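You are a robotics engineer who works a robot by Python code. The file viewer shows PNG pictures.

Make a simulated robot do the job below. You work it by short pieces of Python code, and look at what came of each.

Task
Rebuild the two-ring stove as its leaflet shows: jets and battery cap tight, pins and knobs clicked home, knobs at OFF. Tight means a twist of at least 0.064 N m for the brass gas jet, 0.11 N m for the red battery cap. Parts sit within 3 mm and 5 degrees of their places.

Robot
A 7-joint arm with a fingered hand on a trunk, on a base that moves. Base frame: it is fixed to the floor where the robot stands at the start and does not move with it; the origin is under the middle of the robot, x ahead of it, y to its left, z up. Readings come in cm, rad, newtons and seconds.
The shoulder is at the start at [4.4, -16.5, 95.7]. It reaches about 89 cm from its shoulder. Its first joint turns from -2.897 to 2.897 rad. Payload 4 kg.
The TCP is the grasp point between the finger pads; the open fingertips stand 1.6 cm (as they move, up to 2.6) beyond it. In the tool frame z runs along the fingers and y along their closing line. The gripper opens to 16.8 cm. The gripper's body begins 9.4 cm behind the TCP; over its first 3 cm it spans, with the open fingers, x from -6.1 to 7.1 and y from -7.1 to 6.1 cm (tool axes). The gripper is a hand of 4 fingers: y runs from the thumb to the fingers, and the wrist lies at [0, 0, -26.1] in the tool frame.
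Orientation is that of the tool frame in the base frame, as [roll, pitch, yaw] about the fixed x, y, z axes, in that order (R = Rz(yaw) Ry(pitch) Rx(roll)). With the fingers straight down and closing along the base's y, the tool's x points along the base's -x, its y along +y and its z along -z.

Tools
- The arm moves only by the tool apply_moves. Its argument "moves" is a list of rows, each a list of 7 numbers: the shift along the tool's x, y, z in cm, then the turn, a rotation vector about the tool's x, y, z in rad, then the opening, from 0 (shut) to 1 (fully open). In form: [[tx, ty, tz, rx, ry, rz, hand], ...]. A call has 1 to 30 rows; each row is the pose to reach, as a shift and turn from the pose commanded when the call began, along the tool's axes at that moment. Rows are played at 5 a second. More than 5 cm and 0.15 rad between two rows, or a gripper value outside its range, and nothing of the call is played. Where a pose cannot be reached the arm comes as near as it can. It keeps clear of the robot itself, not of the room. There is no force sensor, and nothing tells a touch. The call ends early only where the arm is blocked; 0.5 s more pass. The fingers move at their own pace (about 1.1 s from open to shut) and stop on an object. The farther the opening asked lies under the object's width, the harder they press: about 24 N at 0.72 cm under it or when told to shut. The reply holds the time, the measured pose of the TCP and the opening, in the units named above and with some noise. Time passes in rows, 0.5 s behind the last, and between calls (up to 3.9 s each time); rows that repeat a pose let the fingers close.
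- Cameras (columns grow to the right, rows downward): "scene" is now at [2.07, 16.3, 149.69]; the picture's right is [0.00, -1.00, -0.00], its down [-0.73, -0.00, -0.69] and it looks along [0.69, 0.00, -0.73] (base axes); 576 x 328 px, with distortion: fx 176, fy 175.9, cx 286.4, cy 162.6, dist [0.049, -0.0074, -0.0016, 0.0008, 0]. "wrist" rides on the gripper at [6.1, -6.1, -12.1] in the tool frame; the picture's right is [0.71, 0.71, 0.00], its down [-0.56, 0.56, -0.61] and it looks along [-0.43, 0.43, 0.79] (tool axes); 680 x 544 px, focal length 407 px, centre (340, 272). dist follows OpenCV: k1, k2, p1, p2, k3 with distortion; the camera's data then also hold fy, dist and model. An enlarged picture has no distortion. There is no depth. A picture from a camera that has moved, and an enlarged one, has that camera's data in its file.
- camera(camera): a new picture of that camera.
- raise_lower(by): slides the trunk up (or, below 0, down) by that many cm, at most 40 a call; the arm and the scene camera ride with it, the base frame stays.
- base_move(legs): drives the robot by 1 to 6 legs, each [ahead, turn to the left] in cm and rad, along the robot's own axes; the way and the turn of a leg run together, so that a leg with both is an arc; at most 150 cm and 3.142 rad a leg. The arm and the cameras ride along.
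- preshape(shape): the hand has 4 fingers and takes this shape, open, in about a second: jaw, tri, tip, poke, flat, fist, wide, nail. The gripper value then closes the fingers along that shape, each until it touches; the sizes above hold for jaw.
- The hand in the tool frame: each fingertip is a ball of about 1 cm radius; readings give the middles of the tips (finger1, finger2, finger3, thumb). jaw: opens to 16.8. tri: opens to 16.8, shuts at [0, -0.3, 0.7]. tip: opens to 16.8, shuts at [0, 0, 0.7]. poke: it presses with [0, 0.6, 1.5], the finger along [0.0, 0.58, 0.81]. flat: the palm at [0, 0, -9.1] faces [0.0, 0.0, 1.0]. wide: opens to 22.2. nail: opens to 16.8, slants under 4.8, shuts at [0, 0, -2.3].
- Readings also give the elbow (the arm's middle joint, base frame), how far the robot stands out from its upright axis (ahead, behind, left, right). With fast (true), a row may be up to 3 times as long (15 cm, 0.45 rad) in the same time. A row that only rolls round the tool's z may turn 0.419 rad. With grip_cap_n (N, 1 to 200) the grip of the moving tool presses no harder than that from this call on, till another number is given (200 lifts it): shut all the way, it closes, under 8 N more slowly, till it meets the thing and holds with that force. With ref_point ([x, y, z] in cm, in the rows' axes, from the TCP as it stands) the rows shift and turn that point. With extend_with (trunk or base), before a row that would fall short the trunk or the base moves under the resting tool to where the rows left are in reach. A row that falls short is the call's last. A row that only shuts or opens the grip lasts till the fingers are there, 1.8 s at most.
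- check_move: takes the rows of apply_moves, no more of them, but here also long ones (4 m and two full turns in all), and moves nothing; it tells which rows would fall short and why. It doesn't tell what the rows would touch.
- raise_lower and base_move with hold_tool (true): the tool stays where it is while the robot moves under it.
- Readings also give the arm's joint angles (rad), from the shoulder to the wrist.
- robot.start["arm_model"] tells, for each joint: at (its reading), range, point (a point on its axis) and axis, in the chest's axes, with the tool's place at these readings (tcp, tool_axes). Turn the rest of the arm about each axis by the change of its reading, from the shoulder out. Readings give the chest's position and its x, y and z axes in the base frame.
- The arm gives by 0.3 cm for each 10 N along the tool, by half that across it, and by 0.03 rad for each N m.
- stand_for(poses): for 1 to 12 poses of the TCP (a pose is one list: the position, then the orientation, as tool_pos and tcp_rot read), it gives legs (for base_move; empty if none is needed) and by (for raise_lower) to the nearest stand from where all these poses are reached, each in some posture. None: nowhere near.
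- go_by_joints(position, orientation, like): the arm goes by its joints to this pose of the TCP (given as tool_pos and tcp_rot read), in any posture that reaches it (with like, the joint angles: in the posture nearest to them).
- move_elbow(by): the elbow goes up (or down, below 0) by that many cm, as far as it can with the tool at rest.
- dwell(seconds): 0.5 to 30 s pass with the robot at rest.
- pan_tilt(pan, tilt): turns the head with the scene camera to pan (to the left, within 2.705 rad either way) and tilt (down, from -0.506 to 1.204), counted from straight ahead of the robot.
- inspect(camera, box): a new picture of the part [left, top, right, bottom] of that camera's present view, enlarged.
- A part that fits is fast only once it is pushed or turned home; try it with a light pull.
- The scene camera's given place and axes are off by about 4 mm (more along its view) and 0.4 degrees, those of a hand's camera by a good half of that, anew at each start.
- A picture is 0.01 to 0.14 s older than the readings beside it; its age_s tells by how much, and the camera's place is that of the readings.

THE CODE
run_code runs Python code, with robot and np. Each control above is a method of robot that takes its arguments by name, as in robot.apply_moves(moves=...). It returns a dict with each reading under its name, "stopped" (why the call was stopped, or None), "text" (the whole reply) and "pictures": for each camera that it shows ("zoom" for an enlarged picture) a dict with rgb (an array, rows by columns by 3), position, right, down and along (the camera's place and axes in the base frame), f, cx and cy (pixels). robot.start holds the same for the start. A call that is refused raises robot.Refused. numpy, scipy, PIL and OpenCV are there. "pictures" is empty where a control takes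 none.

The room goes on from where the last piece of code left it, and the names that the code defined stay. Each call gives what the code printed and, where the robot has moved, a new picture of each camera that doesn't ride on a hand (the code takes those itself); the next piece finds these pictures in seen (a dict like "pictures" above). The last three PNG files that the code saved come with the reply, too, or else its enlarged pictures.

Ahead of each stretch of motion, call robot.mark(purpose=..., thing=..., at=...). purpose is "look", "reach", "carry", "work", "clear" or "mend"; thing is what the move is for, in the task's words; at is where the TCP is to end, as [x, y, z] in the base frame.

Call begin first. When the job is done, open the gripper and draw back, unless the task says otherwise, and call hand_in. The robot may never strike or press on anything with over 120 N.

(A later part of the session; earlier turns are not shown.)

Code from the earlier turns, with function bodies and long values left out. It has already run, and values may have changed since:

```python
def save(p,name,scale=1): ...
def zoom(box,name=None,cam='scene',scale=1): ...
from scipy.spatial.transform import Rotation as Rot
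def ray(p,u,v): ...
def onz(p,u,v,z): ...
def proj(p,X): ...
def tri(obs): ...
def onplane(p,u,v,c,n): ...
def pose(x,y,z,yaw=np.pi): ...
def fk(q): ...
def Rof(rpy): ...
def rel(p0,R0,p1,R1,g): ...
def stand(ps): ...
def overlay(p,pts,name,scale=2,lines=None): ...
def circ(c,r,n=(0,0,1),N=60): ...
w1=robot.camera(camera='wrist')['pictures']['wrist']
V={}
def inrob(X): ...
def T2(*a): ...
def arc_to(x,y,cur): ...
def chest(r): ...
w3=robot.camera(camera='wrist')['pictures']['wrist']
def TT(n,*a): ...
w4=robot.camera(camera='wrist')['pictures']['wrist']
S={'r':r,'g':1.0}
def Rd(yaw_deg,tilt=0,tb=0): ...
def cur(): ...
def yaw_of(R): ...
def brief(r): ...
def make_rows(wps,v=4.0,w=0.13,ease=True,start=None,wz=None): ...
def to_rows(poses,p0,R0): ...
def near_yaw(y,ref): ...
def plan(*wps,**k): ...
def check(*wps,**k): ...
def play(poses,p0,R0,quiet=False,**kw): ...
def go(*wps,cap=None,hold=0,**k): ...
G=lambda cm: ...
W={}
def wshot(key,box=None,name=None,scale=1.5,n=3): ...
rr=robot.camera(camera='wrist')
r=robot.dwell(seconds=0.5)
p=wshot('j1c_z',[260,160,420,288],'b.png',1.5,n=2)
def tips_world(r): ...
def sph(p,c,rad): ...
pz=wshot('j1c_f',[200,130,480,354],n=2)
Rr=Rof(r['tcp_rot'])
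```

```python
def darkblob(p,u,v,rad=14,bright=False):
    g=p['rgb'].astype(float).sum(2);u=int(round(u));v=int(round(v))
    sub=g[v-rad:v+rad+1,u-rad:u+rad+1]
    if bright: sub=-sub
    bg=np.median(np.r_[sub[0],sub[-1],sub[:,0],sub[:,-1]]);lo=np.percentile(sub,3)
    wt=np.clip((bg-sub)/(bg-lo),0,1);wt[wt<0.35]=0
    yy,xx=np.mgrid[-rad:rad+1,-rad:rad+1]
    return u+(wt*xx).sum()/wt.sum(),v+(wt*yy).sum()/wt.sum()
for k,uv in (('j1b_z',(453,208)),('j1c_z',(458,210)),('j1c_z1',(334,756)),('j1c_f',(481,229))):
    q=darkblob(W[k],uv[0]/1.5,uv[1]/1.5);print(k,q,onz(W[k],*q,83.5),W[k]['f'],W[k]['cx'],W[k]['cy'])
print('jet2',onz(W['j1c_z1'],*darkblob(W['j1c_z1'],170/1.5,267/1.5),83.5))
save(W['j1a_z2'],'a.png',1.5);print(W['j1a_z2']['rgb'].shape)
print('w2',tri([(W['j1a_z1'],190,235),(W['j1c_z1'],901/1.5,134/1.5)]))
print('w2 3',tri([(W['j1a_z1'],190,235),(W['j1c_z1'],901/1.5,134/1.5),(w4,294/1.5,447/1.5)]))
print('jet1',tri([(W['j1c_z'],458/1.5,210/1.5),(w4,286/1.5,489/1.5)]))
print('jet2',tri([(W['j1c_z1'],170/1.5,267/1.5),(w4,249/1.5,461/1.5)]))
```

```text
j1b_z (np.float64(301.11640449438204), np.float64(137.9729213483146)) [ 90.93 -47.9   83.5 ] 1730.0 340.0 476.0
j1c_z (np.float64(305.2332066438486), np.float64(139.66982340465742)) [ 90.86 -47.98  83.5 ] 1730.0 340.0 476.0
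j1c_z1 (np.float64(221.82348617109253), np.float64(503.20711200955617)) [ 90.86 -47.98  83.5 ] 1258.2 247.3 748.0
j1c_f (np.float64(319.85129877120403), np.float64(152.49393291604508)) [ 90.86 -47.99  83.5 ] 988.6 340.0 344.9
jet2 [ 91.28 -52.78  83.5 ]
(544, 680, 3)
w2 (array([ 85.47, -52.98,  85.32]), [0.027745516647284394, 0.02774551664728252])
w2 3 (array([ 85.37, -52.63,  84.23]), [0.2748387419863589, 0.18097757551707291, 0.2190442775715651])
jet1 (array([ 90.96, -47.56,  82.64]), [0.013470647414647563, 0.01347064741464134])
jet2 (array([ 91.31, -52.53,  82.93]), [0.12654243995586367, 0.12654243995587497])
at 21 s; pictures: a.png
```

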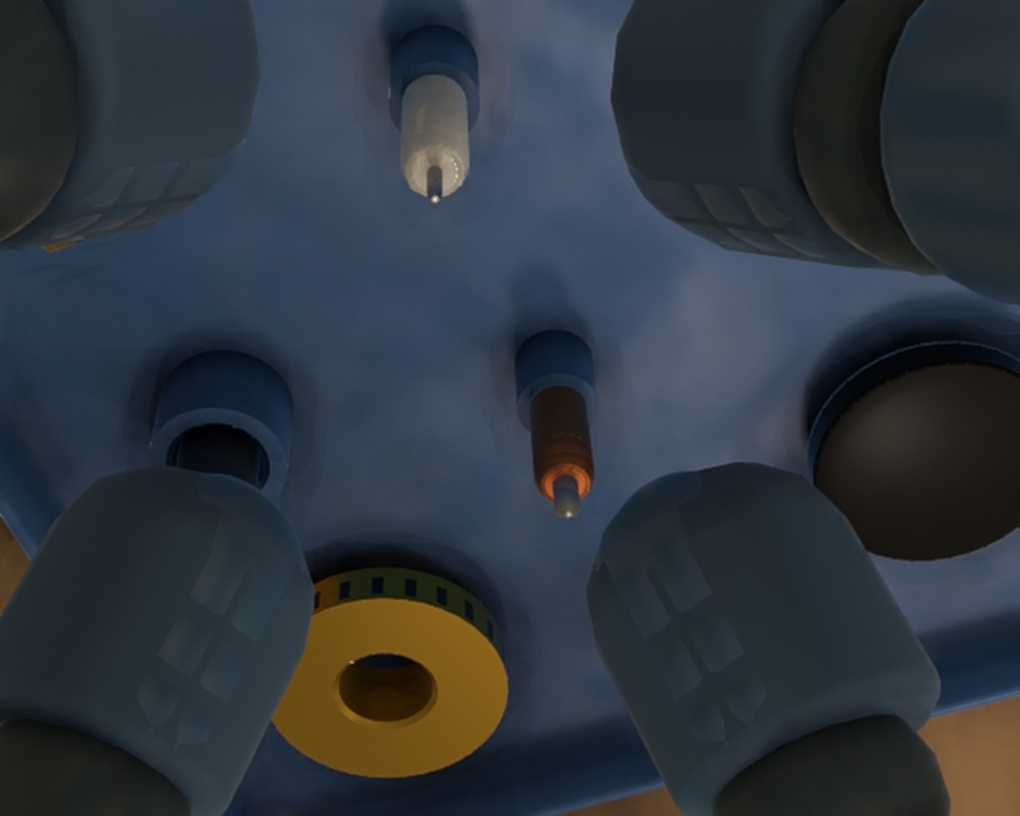

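```python
from scipy.optimize import least_squares
OBS=[]
def camR(p):
    R=np.stack([p['right'],p['down'],p['along']],1);U,_,Vt=np.linalg.svd(R);return U@Vt
def kind(p): return 'scene' if p['position'][2]>145 else 'wrist'
def sid(p): return tuple(np.round(p['position'],2))
def addobs(p,sc,sig=1.0,**f):
    for n,(u,v) in f.items():
        o,d=ray(p,(u+.5)/sc-.5,(v+.5)/sc-.5);dc=camR(p).T@d
        OBS.append(dict(n=n,k=kind(p),s=sid(p),pos=np.array(p['position']),R=camR(p),dc=dc,sig=max(sig/sc/p['f'],2e-4)))
CAL={'wrist':np.zeros(6),'scene':np.zeros(6)};STOP={};F={}
def BA(extra=None,verbose=True,sp=0.05,sr=0.001):
    names=sorted({o['n'] for o in OBS});names=[n for n in names if len({o['s'] for o in OBS if o['n']==n})>1]
    ob=[o for o in OBS if o['n'] in names];stops=sorted({o['s'] for o in ob})
    ni={n:i for i,n in enumerate(names)};si={s:i for i,s in enumerate(stops)}
    X0=[]
    for n in names:
        A=np.zeros((3,3));b=np.zeros(3)
        for o in ob:
            if o['n']==n: d=o['R']@o['dc'];M=np.eye(3)-np.outer(d,d);A+=M;b+=M@o['pos']
        X0.append(np.linalg.solve(A,b))
    I=np.array([ni[o['n']] for o in ob]);J=np.array([si[o['s']] for o in ob]);K=np.array([o['k']=='scene' for o in ob]).astype(int)
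    PO=np.array([o['pos'] for o in ob]);RR=np.array([o['R'] for o in ob]);DC=np.array([o['dc'] for o in ob]);SG=np.array([o['sig'] for o in ob])
    ns=len(stops)
    def res(x):
        m=x[:12].reshape(2,6);st=x[12:12+6*ns].reshape(ns,6);X=x[12+6*ns:].reshape(-1,3)
        e=m[K]+st[J]
        c=np.einsum('nij,ni->nj',RR,X[I]-PO)-e[:,:3]
        c=Rot.from_rotvec(-e[:,3:]).apply(c)
        rr=(c[:,:2]/c[:,2:]-DC[:,:2]/DC[:,2:])/SG[:,None]
        out=[rr.ravel(),m[0,:3]/0.2,m[0,3:]/0.004,m[1,:3]/np.array([.35,.35,.6]),m[1,3:]/0.006,(st[:,:3]/sp).ravel(),(st[:,3:]/sr).ravel()]
        if extra: out.append(np.array(extra({n:X[ni[n]] for n in names},m)))
        return np.concatenate(out)
    s=least_squares(res,np.r_[np.zeros(12+6*ns),np.ravel(X0)],x_scale='jac',loss='soft_l1',f_scale=2)
    x=s.x;cov=np.sqrt(np.diag(np.linalg.inv(s.jac.T@s.jac)))
    CAL['wrist']=x[:6];CAL['scene']=x[6:12]
    for k,i in si.items(): STOP[k]=x[12+6*i:18+6*i]
    X=x[12+6*ns:].reshape(-1,3);SD=cov[12+6*ns:].reshape(-1,3)
    for n in names: F[n]=X[ni[n]]
    if verbose:
        print('wrist',x[:3],np.round(x[3:6],4),cov[:3],'scene',x[6:9],np.round(x[9:12]*1000,1),'mrad; wrist mrad',np.round(x[3:6]*1000,1))
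        for n in names:
            if verbose is True or n in verbose: print(' ',n,F[n],SD[ni[n]])
        rr=res(x)[:2*len(ob)].reshape(-1,2);print('rms',np.sqrt((rr**2).mean()),[(o['n'],o['s'][2],np.round(e,1)) for o,e in zip(ob,rr) if np.abs(e).max()>3])
def cal(p,usestop=True):
    e=CAL[kind(p)]+(STOP.get(sid(p),0) if usestop else 0);R=camR(p);q=dict(p)
    q['position']=np.array(p['position'])+R@e[:3];R=R@Rot.from_rotvec(e[3:]).as_matrix()
    q['right'],q['down'],q['along']=R.T;return q
addobs(V['A_far'],2,2,jet1=(633,158),jet2=(769,152),bat=(495,109),r1=(364,244),r2=(530,237),w1=(712,227),w2=(877,220),ringS=(285,213))
addobs(V['C_far'],2,2,jet1=(716,177),jet2=(888,171),bat=(537,116),r1=(338,298),r2=(545,288),w1=(773,277),w2=(979,266),ringS=(274,247),bodyS=(924,523),capS=(427,537))
addobs(V['D_far'],2,2,jet1=(688,173),jet2=(866,150),bat=(460,130),r1=(227,339),r2=(445,311),w1=(679,277),w2=(892,251),ringS=(245,281),bodyS=(806,524),capS=(342,586))
addobs(V['B_tray'],2,2,bodyS=(596,237),capS=(380,244),bodyL=(607,487),ringL=(815,501),knobR=(675,314))
addobs(V['C_tray'],2,2,capL=(505,335),red=(546,391),bodyL=(549,474),ringL=(742,488),knobR=(655,312))
addobs(V['D_mid'],2,2,capL=(523,338),red=(543,468),knobR=(858,253),knobL=(211,371))
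addobs(V['D_near'],2,2,bodyL=(430,330),ringL=(890,318))
addobs(V['A_stove'],2,1.5,Lh=(326,214),Rh=(838,194),Lw=(259,177),Lr=(381,171),Rw=(763,155),Rr=(881,151))
addobs(V['B_stove'],2,1.5,Lh=(351,230),Rh=(877,206),Lw=(283,188),Lr=(407,183),Rw=(801,165),Rr=(923,160),well=(688,420),spL=(388,474))
addobs(V['C_stove'],2,1.5,Lh=(319,203),Rh=(825,181),Lw=(258,160),Lr=(378,156),Rw=(759,138),Rr=(877,134),well=(600,388),spL=(324,440))
addobs(V['D_stove'],2,1.5,Lh=(428,306),Lw=(356,256),Lr=(524,234))
addobs(w3,1.5,1.5,well=(250,134),spL=(176,269))
addobs(w1,1.5,1.5,bodyL=(217,361))
addobs(w4,1.5,1.5,ringL=(542,297),bodyL=(606,411),bodyS=(383,430),red=(538,426),capL=(482,439),capS=(445,497),ringS=(372,545),jet1=(286,489),jet2=(249,461),knobR=(424,387),knobL=(533,495))
addobs(W['j1a_z1'],1,3,w2=(190,235))
addobs(W['j1a_z2'],1.5,3,w1=(435,199),r2=(568,514),ringS=(386,689))
addobs(W['j1a'],1.5,1.5,knobR=(819,76),capS=(675,390))
addobs(W['j1c_z1'],1.5,1,jet2=(170,267),jet1=(334,756));addobs(W['j1c_z1'],1.5,4,w2=(901,134))
addobs(W['j1b_z'],1.5,1,jet1=(452,207.5))
addobs(W['j1c_z2'],1.5,4,bat=(139,418),r2=(793,331),r1=(833,709))
BA()
```

```text
wrist [0.04 0.16 0.21] [-0.01 -0.    0.  ] [0.16 0.18 0.19] scene [ 0.05 -0.06  0.49] [ 4.8 -2.1 -6.6] mrad; wrist mrad [-6.1 -4.3  4.4]
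  Lh [77.07 12.14 90.38] [0.22 0.14 0.25]
  Lr [80.01  9.61 90.55] [0.21 0.14 0.24]
  Lw [79.59 15.08 90.53] [0.22 0.14 0.25]
  Rh [ 78.83 -10.81  90.4 ] [0.44 0.18 0.4 ]
  Rr [ 81.93 -13.38  90.46] [0.46 0.19 0.41]
  Rw [81.5  -7.89 90.51] [0.46 0.17 0.41]
  bat [ 90.51 -41.85  85.87] [0.15 0.14 0.23]
  bodyL [ 58.93 -42.18  83.98] [0.16 0.12 0.24]
  bodyS [ 77.54 -49.69  84.03] [0.17 0.13 0.24]
  capL [ 71.14 -43.14  82.07] [0.19 0.13 0.26]
  capS [ 78.56 -38.    82.16] [0.16 0.13 0.23]
  jet1 [ 90.98 -47.64  83.59] [0.15 0.14 0.24]
  jet2 [ 91.37 -52.41  83.57] [0.15 0.14 0.24]
  knobL [ 69.73 -35.24  83.38] [0.23 0.14 0.31]
  knobR [ 71.96 -52.    83.37] [0.15 0.13 0.23]
  r1 [ 84.17 -35.65  85.23] [0.15 0.13 0.22]
  r2 [ 84.64 -41.12  85.21] [0.15 0.13 0.22]
  red [ 65.16 -43.49  84.  ] [0.18 0.12 0.26]
  ringL [ 59.28 -54.08  82.34] [0.16 0.12 0.25]
  ringS [ 89.36 -35.75  82.45] [0.16 0.14 0.23]
  spL [63.16 11.03 90.06] [0.15 0.13 0.29]
  w1 [ 85.14 -47.11  85.26] [0.15 0.13 0.23]
  w2 [ 85.58 -52.59  85.26] [0.15 0.13 0.23]
  well [64.09 -0.48 92.27] [0.13 0.13 0.28]
rms 0.46091679171525024 [('capS', np.float64(154.89), array([0.4, 3.1]))]
at 21 s; pictures: none, as the robot has not moved
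```

```python
def zat(p,u,v,xy):
    o,d=ray(p,u,v);t=((np.array(xy[:2])-o[:2])@d[:2])/(d[:2]@d[:2]);return (o+t*d)[2]
pc_=cal(W['j1c_z']);c=onz(pc_,458/1.5,210/1.5,83.58);print(c)
cs=[onz(pc_,u/1.5,v/1.5,83.5) for u,v in [(484,107),(561,176),(536,268),(437,293),(359,228),(380,134)]]
for q in cs: print(q,np.linalg.norm(q[:2]-c[:2]).round(3),np.degrees(np.arctan2(*(q-np.mean(cs,0))[1::-1])).round(1))
print('hex bottom',zat(pc_,486/1.5,40/1.5,cs[0]))
pf=cal(W['j1c_f'])
overlay(pf,[circ([c[0],c[1],80.7],0.7),circ([c[0],c[1],82.2],0.7),circ([c[0],c[1],83.55],0.75)],'a.png',1.5)
pd=cal(V['D_far'])
overlay(pd,[np.vstack([circ([F[k][0],F[k][1],80.7],0.7,N=30) for k in ('jet1','jet2','w1','w2','r1','r2')]),np.vstack([circ([F[k][0],F[k][1],82.2],0.7,N=30) for k in ('jet1','jet2','w1','w2','r1','r2')]),np.vstack([circ([F[k][0],F[k][1],84.5],0.5,N=30) for k in ('w1','w2','r1','r2')])],'b.png',2)
```

```text
[ 90.98 -47.64  83.58]
[ 90.64 -48.35  83.5 ] 0.796 -115.3
[ 90.2  -47.71  83.5 ] 0.785 -175.7
[ 90.52 -47.01  83.5 ] 0.773 124.6
[ 91.29 -46.96  83.5 ] 0.749 65.1
[ 91.74 -47.6   83.5 ] 0.757 4.2
[ 91.41 -48.3   83.5 ] 0.79 -55.3
hex bottom 82.35426236689128
at 21 s; pictures: a.png, b.png
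```

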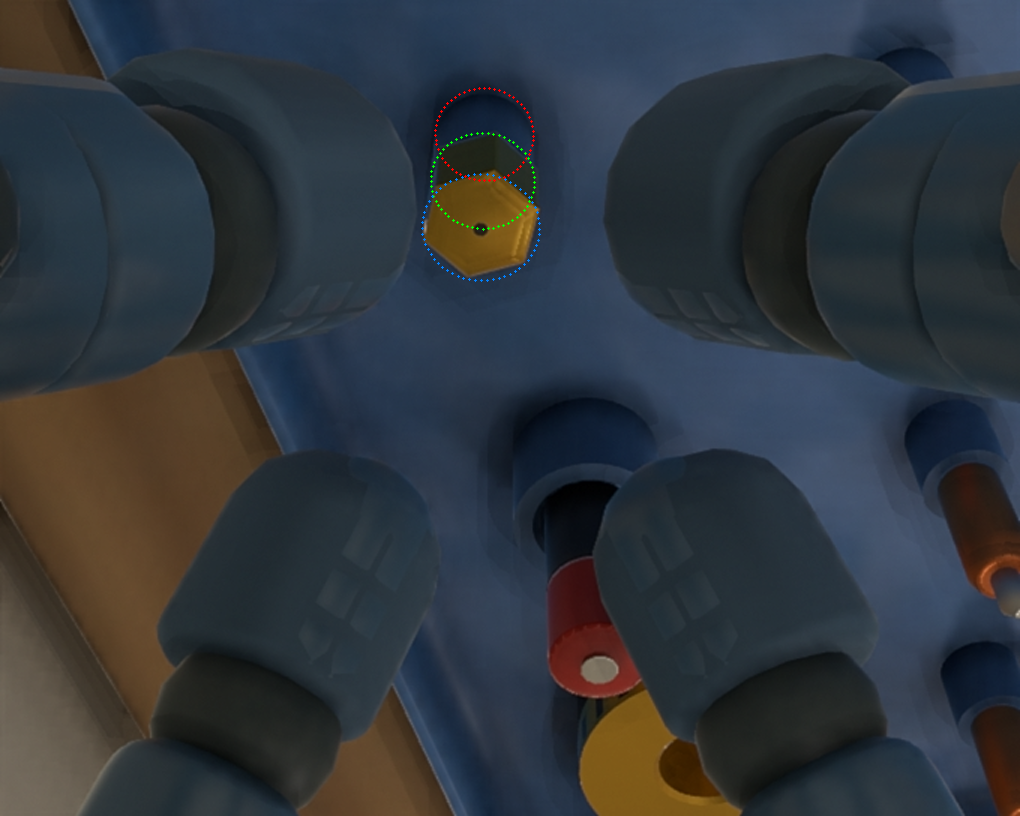

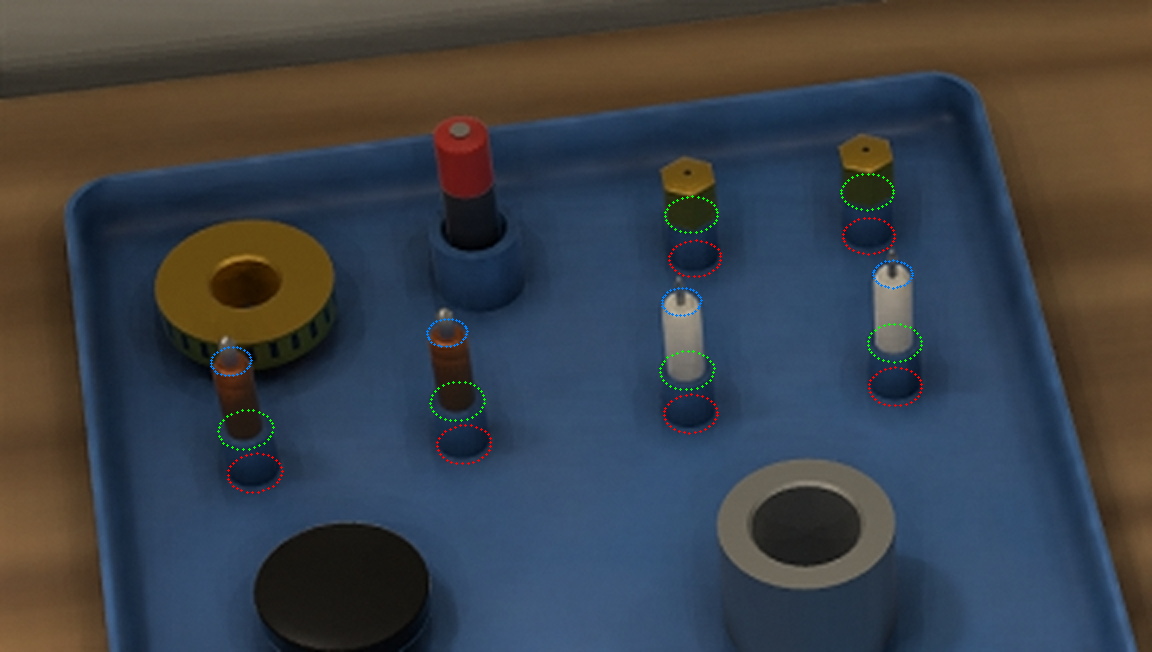

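```python
def anchor(gain_rot=0.6):
    p,R=cur()
    if S.get('cmd'):
        Rc=S['cmd'][1];R=Rc@Rot.from_rotvec(gain_rot*Rot.from_matrix(Rc.T@R).as_rotvec()).as_matrix()
    S['cmd']=(p,R)
RS={}
def note_stop(p): RS[sid(p)]=(S['r'],p)
anchor()
r=go(([90.93,-47.78,86.3],214.5,G(3.4)),([90.95,-47.75,83.87],214.5,G(3.4)),v=1.6)
pz=wshot('j1d_f',[220,140,460,332],n=2);note_stop(pz)
overlay(cal(pz),[np.vstack([sph(cal(pz),c,1.0) for c in tips_world(r)]),tips_world(r),np.array([F['jet1']])],'a.png',1.5)
def szoom(X,half,name=None,key=None,scale=2):
    s=robot.camera(camera='scene')['pictures']['scene'];u,v=proj(s,X)[0]
    box=[int(round(u-half)),int(round(v-half*0.57)),int(round(u+half)),int(round(v+half*0.57))]
    ps_=[zoom(box) for i in range(3)];p=dict(ps_[-1]);p['rgb']=np.mean([q['rgb'] for q in ps_],0).round().astype(np.uint8)
    if name: save(p,name,scale)
    if key: V[key]=p
    return p
sz=szoom([90.95,-47.75,84],20,key='j1d')
overlay(cal(sz),[np.vstack([sph(cal(sz),c,1.0)[::3] for c in tips_world(r)]),tips_world(r),np.array([F['jet1'],F['jet2']])],'b.png',2)
```

```text
t 22.3 tcp [91.05, -47.68, 83.67] rot [-3.139, 0.002, -2.543] yaw 214.3 w 3.44 stopped None
  q [0.911, -0.607, 1.559, 0.065, 0.017, 1.517, -2.194] chest [16.58, -39.21, 110.96] shoulder [ 35.88 -47.02] elbow [62.18, -47.28, 107.9]
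  tips [[2.64, -0.02, 0.77], [-0.03, 2.62, 0.69], [-2.58, 0.02, 0.76], [0.06, -2.74, 0.7]]
at 22 s; pictures: scene, a.png, b.png
```

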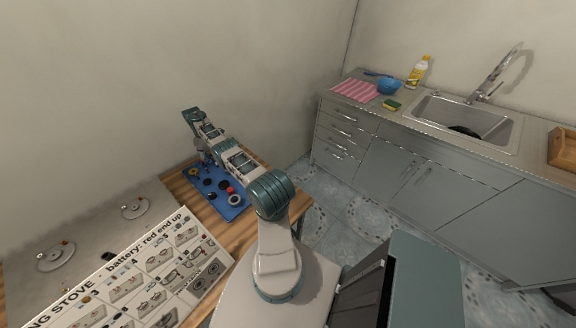

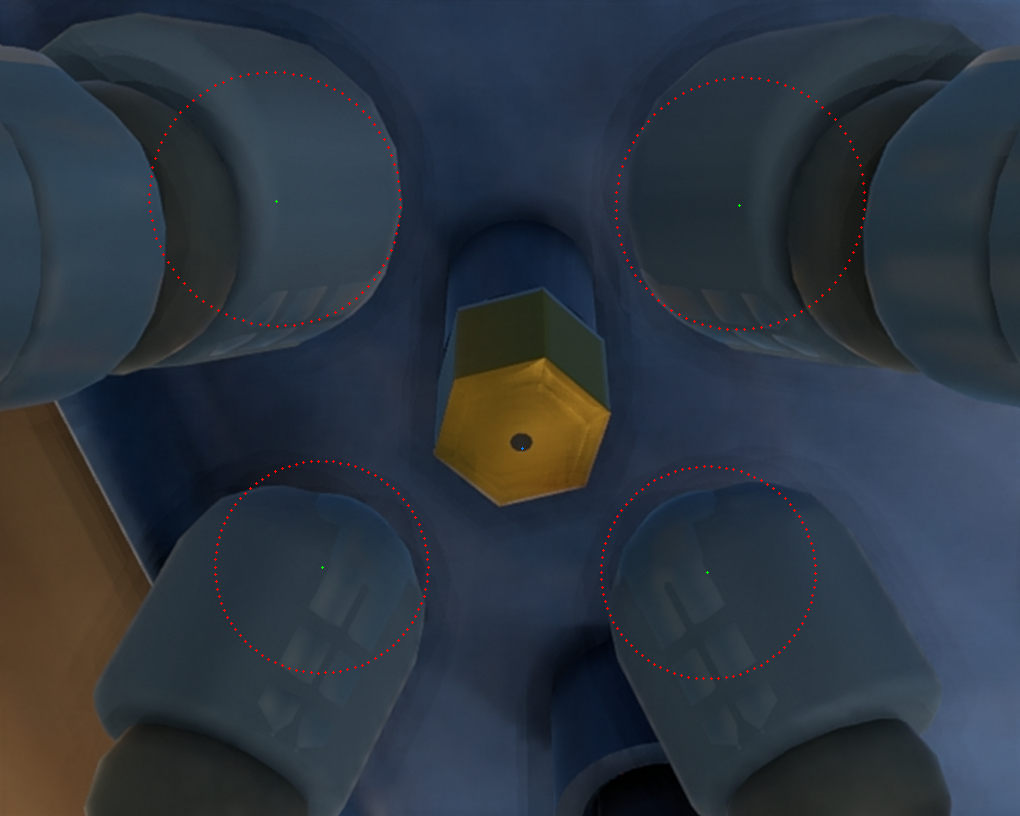

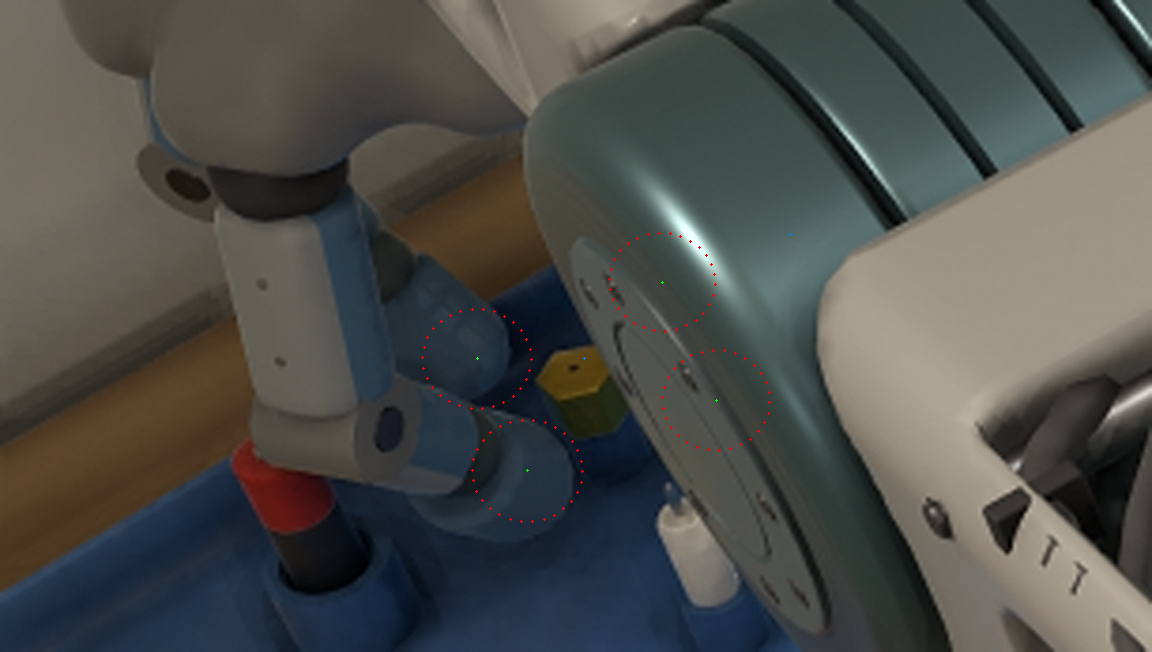

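```python
addobs(W['j1d_f'],1.5,1,jet1=(521,442));addobs(V['j1d'],2,1.5,jet1=(573,368))
def grip(g_cm,cap=None,dz=0,hold=0):
    p0,R0=S['cmd'];poses=[]
    p1=p0+[0,0,dz]
    if dz: poses.append((p1,R0,S['g']))
    poses+=[(p1,R0,G(g_cm))]*(1+hold)
    return play(poses,p0,R0,**({'grip_cap_n':cap} if cap else {}))
r=grip(0,cap=10,dz=0.15)
pz=wshot('j1e_f',[220,140,460,332],n=2);note_stop(pz)
overlay(cal(pz),[np.vstack([sph(cal(pz),c,1.0) for c in tips_world(r)]),tips_world(r),np.array([F['jet1']])],'a.png',1.5)
```

```text
t 24.3 tcp [91.17, -47.59, 83.7] rot [-3.14, 0.0, -2.542] yaw 214.4 w 1.16 stopped None
  q [0.922, -0.625, 1.52, 0.126, 0.028, 1.496, -2.201] chest [16.77, -39.17, 110.53] shoulder [ 35.96 -47.13] elbow [62.47, -47.42, 108.37]
  tips [[1.52, -0.07, 0.68], [0.05, 1.39, 0.52], [-1.5, -0.01, 0.54], [-0.03, -1.24, 0.61]]
at 24 s; pictures: scene, a.png
```

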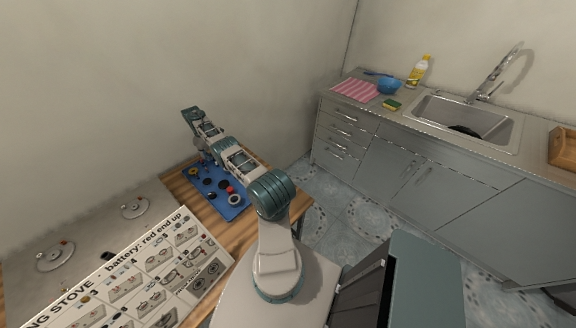

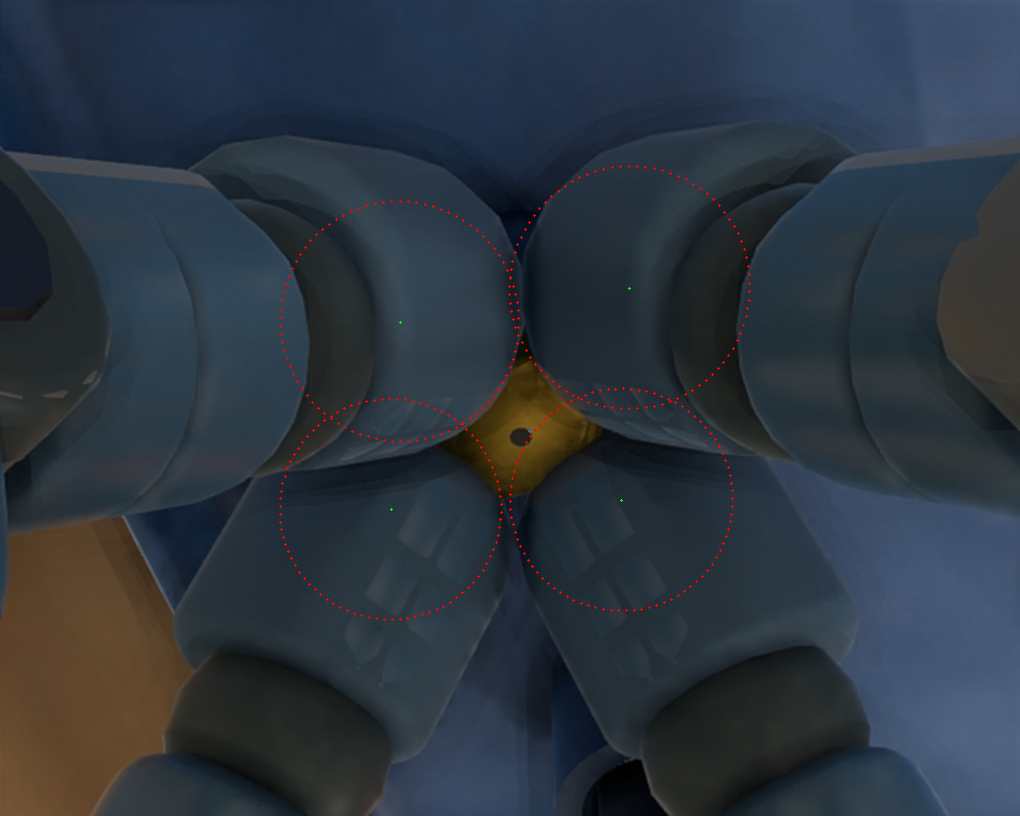

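```python
robot.mark(purpose='carry',thing='brass gas jet',at=[78.9,-10.8,95.5])
p0=S['cmd'][0].copy()
r=go((p0+[0,0,1.0],214.5,0),(p0+[0,0,2.2],214.5,0),(p0+[-0.3,0,4.0],215,0),v=1.1)
pz=wshot('j1f_f',[220,140,460,332],'a.png',n=2);note_stop(pz)
sz=szoom(np.array(r['tool_pos']),14,'b.png',key='j1f')
```

```text
t 25.7 tcp [90.73, -47.64, 87.75] rot [-3.137, 0.001, -2.532] yaw 214.9 w 1.17 stopped None
  q [0.963, -0.672, 1.349, 0.323, 0.028, 1.468, -2.203] chest [16.71, -39.08, 110.86] shoulder [ 35.49 -47.59] elbow [61.79, -47.67, 113.07]
  tips [[1.52, -0.07, 0.68], [0.05, 1.39, 0.52], [-1.5, -0.01, 0.54], [-0.03, -1.24, 0.61]]
at 26 s; pictures: scene, a.png, b.png
```

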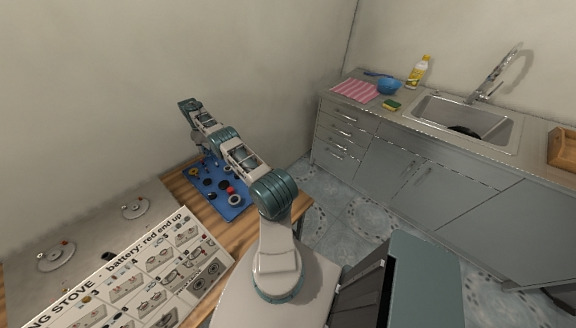

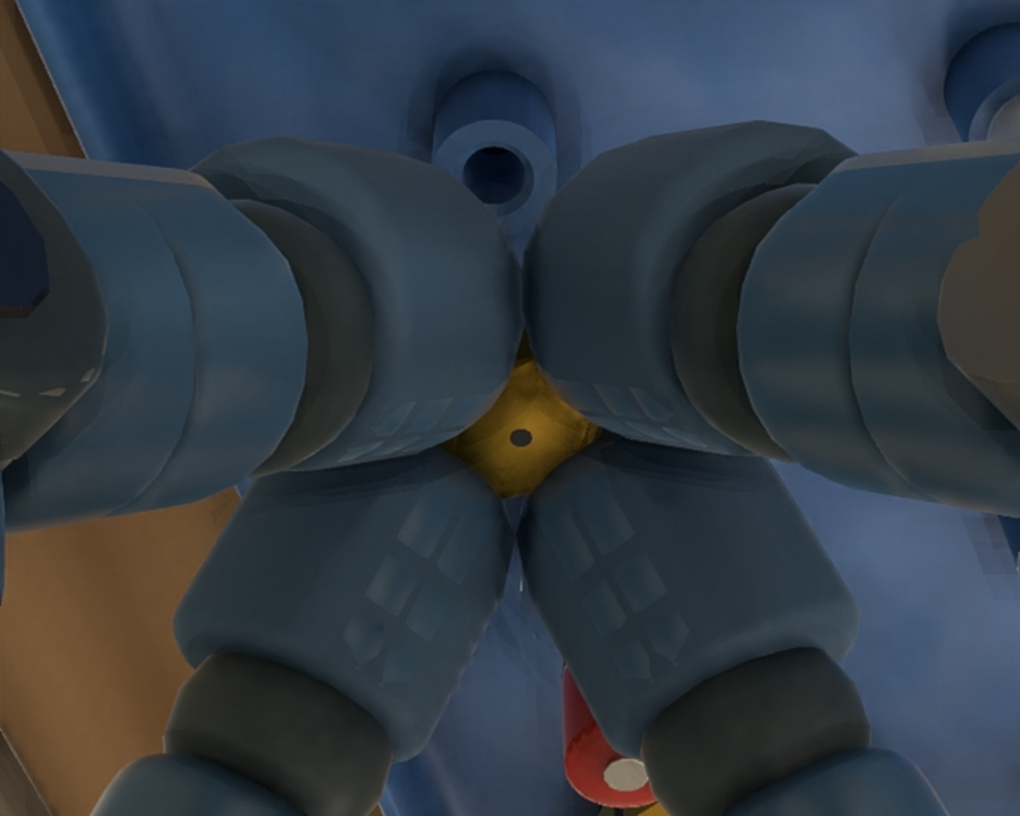

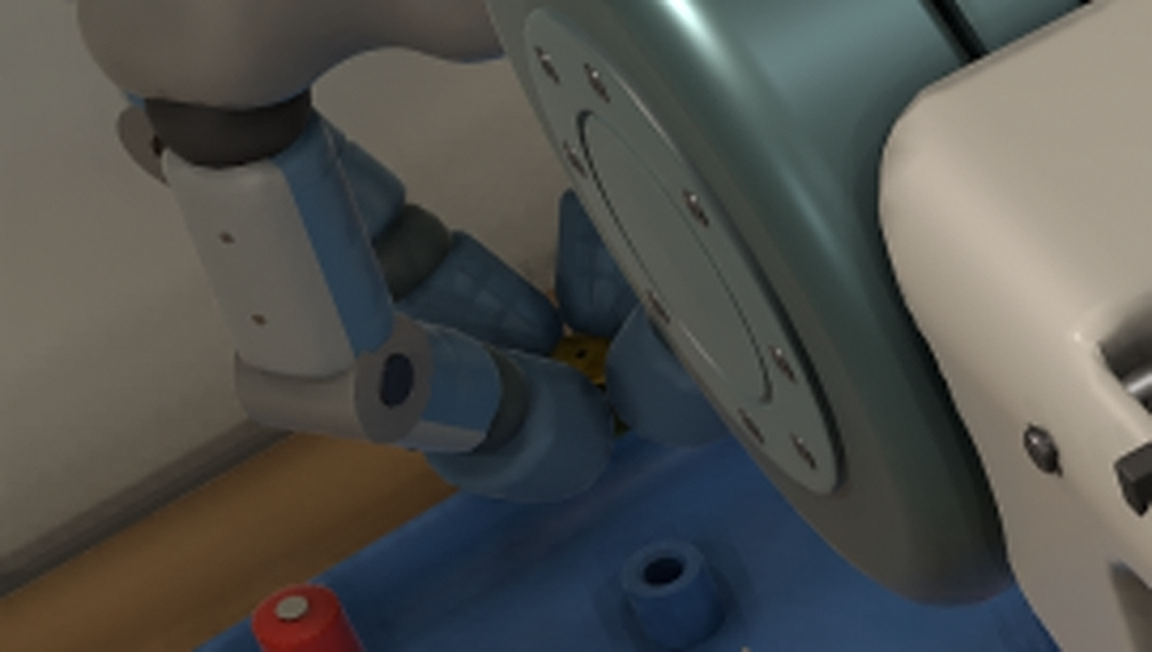

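```python
addobs(W['j1f_f'],1.5,2,post1=(496,176));addobs(V['j1f'],2,2,post1=(662,571))
r=go(([88,-44,96],224,0),([81.5,-20,98.5],262,0))
p=wshot('rb_a',name='a.png');note_stop(p)
overlay(cal(p),[np.array([F[k] for k in ('Rh','Rw','Rr')])],'a.png',1.5)
```

```text
t 28.3 tcp [81.75, -20.0, 98.08] rot [3.14, -0.002, -1.713] yaw 261.9 w 0.99 stopped None
  q [0.819, -1.045, 0.922, 0.744, 0.003, 1.48, -2.48] chest [16.68, -39.17, 110.2] shoulder [ 36.8 -45.7] elbow [56.75, -34.25, 123.44]
  tips [[1.52, -0.07, 0.68], [0.05, 1.39, 0.52], [-1.5, -0.01, 0.54], [-0.03, -1.24, 0.61]]
at 28 s; pictures: scene, a.png
```

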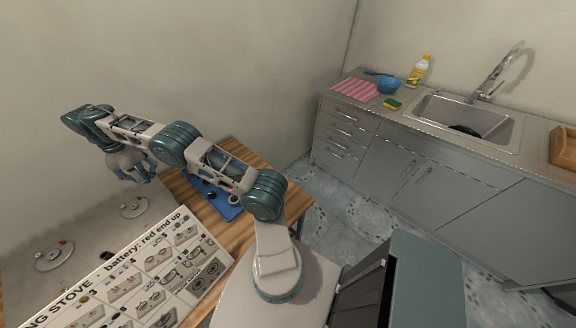

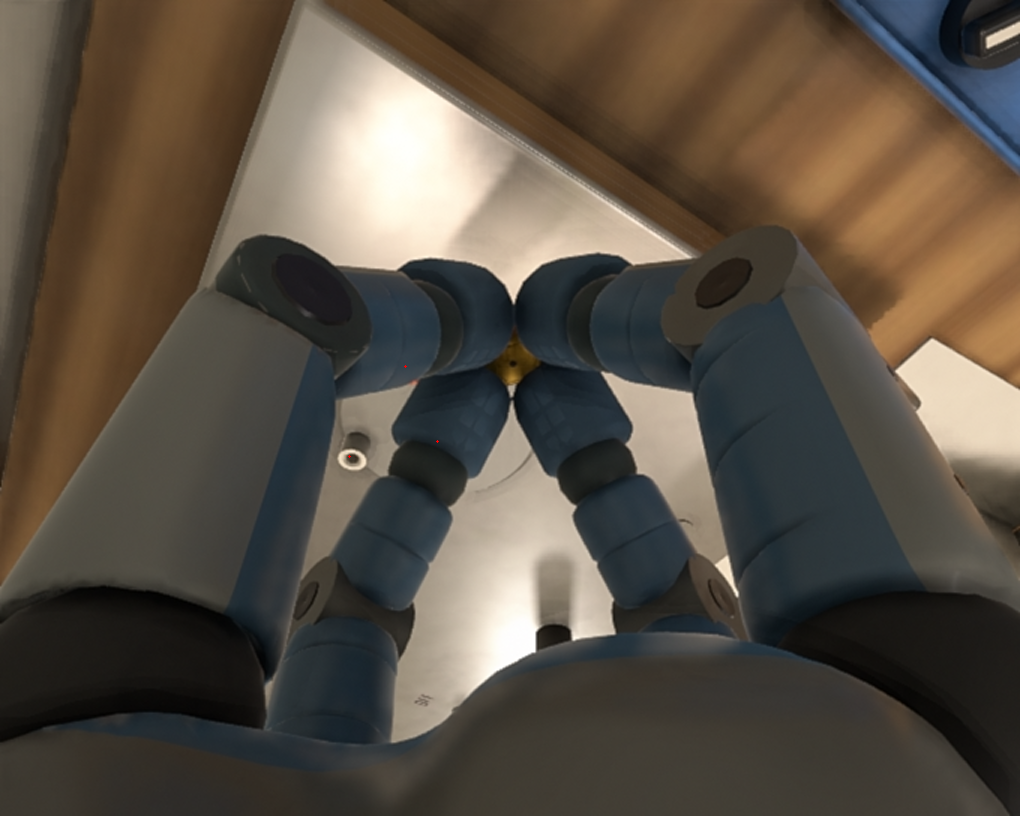

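```python
wshot('rb_a_z',[200,275,270,331],'c.png',1.0)
r=go(([78.85,-10.8,97.2],280,0))
p=wshot('rb_b',name='a.png');note_stop(p)
overlay(cal(p),[np.array([F[k] for k in ('Rh','Rw','Rr')])],'a.png',1.5)
p=wshot('rb_b_z',[210,20,430,196],'b.png',1.5)
```

```text
t 29.6 tcp [79.16, -10.62, 96.96] rot [3.141, -0.001, -1.393] yaw 280.2 w 0.99 stopped None
  q [0.649, -1.026, 0.956, 0.716, 0.009, 1.468, -2.653] chest [16.69, -39.15, 110.2] shoulder [ 38.   -43.13] elbow [56.48, -28.57, 122.54]
  tips [[1.52, -0.07, 0.68], [0.05, 1.39, 0.52], [-1.5, -0.01, 0.54], [-0.03, -1.24, 0.61]]
at 30 s; pictures: scene, c.png, a.png, b.png
```

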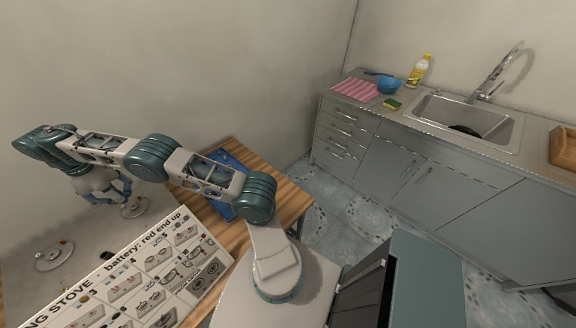

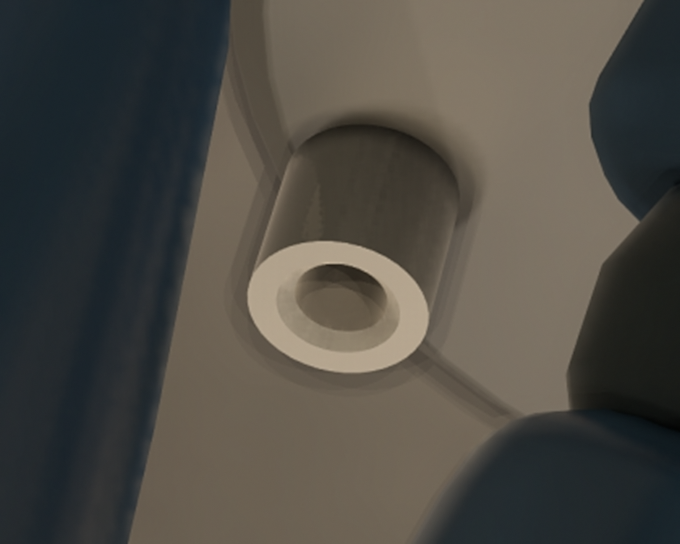

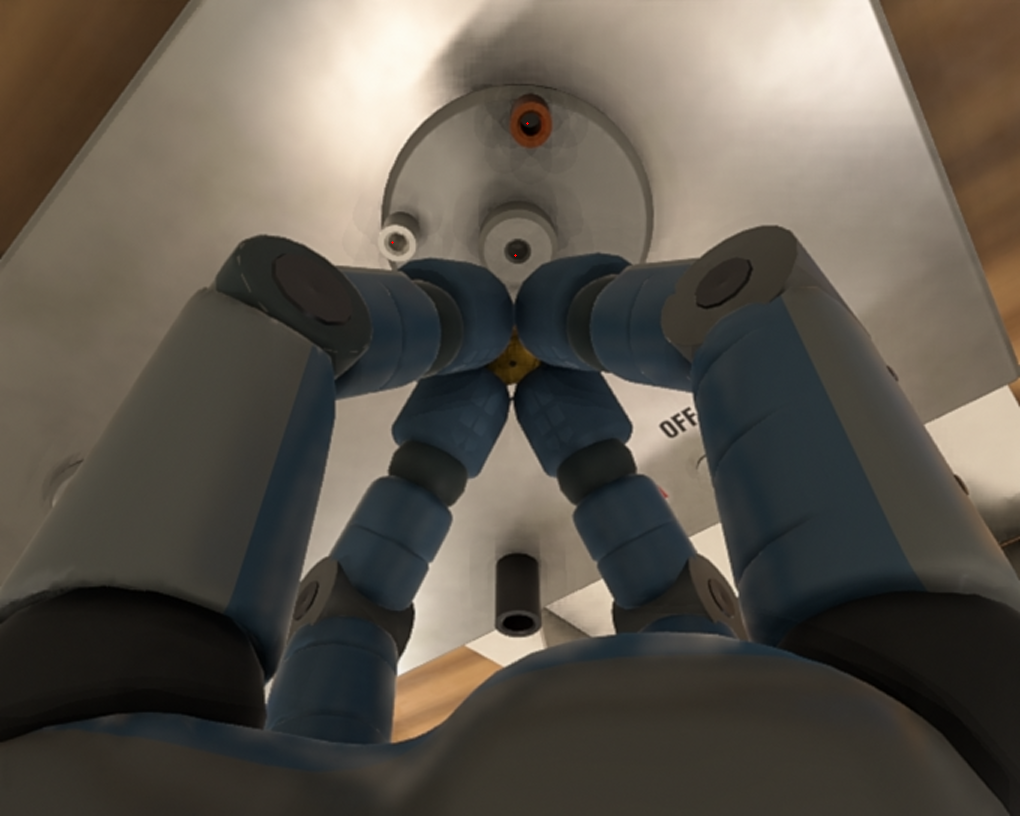

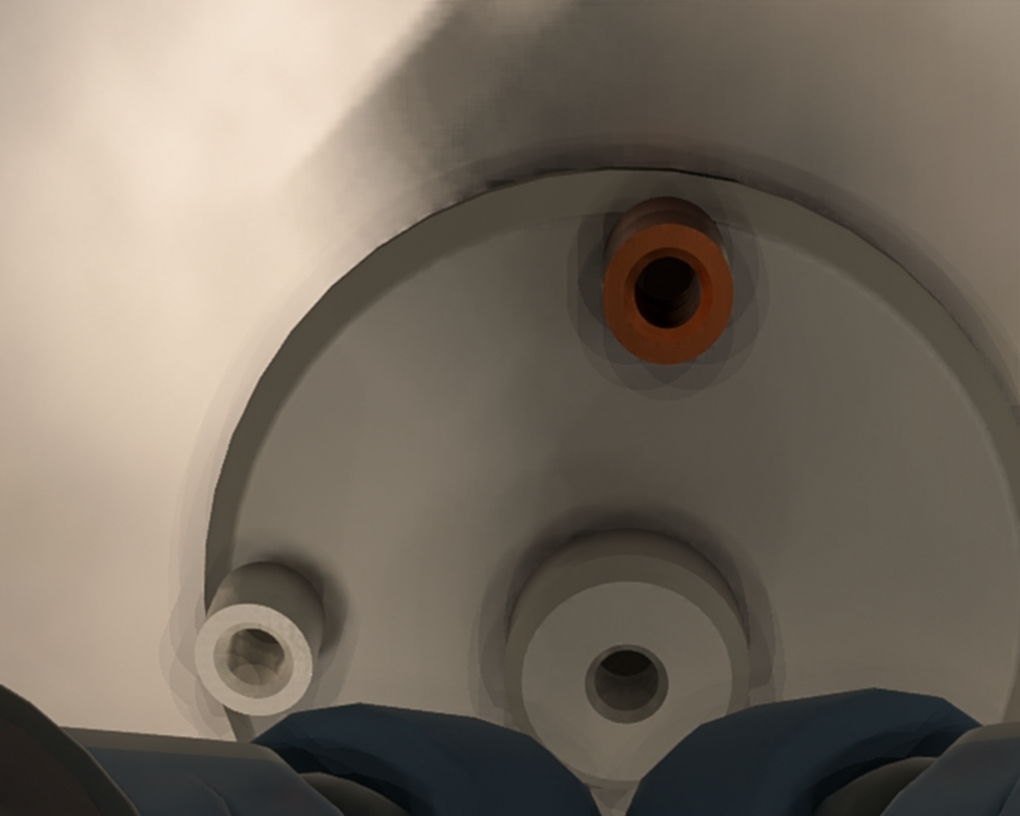

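```python
addobs(W['rb_b_z'],1.5,1,Rh=(626.5,684),Rw=(254,660),Rr=(668,294))
addobs(W['rb_a_z'],1,1,Rw=(338,307))
addobs(W['rb_b'],1.5,1,well=(518,623))
addobs(W['j1e_f'],1.5,1,jet1=(520,437))
# nominal mount from all (reading,picture) pairs
def mounts():
    T=[];Q=[]
    for rr,p in RS.values():
        p0=np.array(rr['tool_pos']);R0=Rof(rr['tcp_rot'])
        T.append(R0.T@(p['position']-p0));Q.append(R0.T@camR(p))
    return np.array(T),Rot.from_matrix(Q)
T_,Q_=mounts();print(T_);print((Q_.mean().inv()*Q_).as_rotvec()*1000);print(Q_.mean().as_matrix().round(4).tolist())
BA(verbose=['Rh','Rw','Rr','jet1','jet2','well','post1','Lh'])
```

```text
[[  6.06  -6.07 -12.14]
 [  6.09  -6.02 -12.16]
 [  6.16  -6.19 -12.07]
 [  6.    -5.95 -12.08]
 [  6.15  -5.83 -12.17]]
[[ 0.49  0.98  0.37]
 [-0.35 -0.13  0.25]
 [-0.6   0.9   1.15]
 [-0.04 -0.59 -1.87]
 [ 0.5  -1.16  0.11]]
[[0.7069, -0.5582, -0.4344], [0.7073, 0.5576, 0.4345], [-0.0003, -0.6144, 0.789]]
wrist [-0.08  0.18  0.26] [-0.01 -0.    0.  ] [0.12 0.16 0.18] scene [ 0.1  -0.08  0.7 ] [ 6.2 -2.2 -5.9] mrad; wrist mrad [-6.4 -4.5  4.7]
  Lh [77.22 12.09 90.4 ] [0.19 0.11 0.24]
  Rh [ 78.92 -10.81  90.45] [0.08 0.11 0.23]
  Rr [ 81.86 -13.31  90.65] [0.08 0.11 0.23]
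  Rw [81.41 -7.9  90.69] [0.08 0.11 0.23]
  jet1 [ 91.12 -47.63  83.58] [0.11 0.1  0.23]
  jet2 [ 91.51 -52.4   83.56] [0.12 0.1  0.24]
  post1 [ 91.06 -47.63  82.11] [0.12 0.13 0.29]
  well [64.11 -0.49 92.41] [0.09 0.1  0.22]
rms 0.4486298454831375 [('capS', np.float64(154.89), array([0.5, 3.1]))]
at 30 s; pictures: none, as the robot has not moved
```

```python
MT=np.array([6.07,-6.07,-12.12]);MR=Q_.mean().as_matrix()
a=np.array([-0.4345,0.4345,0.789]);a/=np.linalg.norm(a);x=np.array([1,1,0])/np.sqrt(2);MR=np.stack([x,np.cross(a,x),a],1)
def toolpose(p):
    "tool pose implied by a (possibly calibrated) wrist picture"
    q=cal(p);e=CAL['wrist'];Rm=MR@Rot.from_rotvec(e[3:]).as_matrix();tm=MT+MR@e[:3]
    R=camR(q)@Rm.T;return q['position']-R@tm,R
tp,tR=toolpose(W['j1e_f']);jt=tR.T@(F['jet1']-tp);print('jet top in tool',jt,tp)
tp,tR=toolpose(W['rb_b_z']);print('tool now',tp,'jet top now',tp+tR@jt,'hole',F['Rh'],'axis',tR[:,2].round(4))
pj=wshot('rb_b_f',[300,200,380,264],'a.png',1.0)
print(proj(cal(pj),tp+tR@jt),darkblob(pj,*proj(cal(pj),tp+tR@jt)[0],rad=30))
sz=szoom(np.array([79,-10.7,93.5]),22,'b.png',key='rb_b')
```

```text
jet top in tool [-0.02 -0.06  0.14] [ 91.07 -47.59  83.71]
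tool now [ 78.93 -10.7   97.04] jet top now [ 78.99 -10.67  96.9 ] hole [ 78.92 -10.81  90.45] axis [ 0. -0. -1.]
[[359.88 363.  ]] (np.float64(356.33546152836135), np.float64(361.47054720325633))
at 30 s; pictures: a.png, b.png
```

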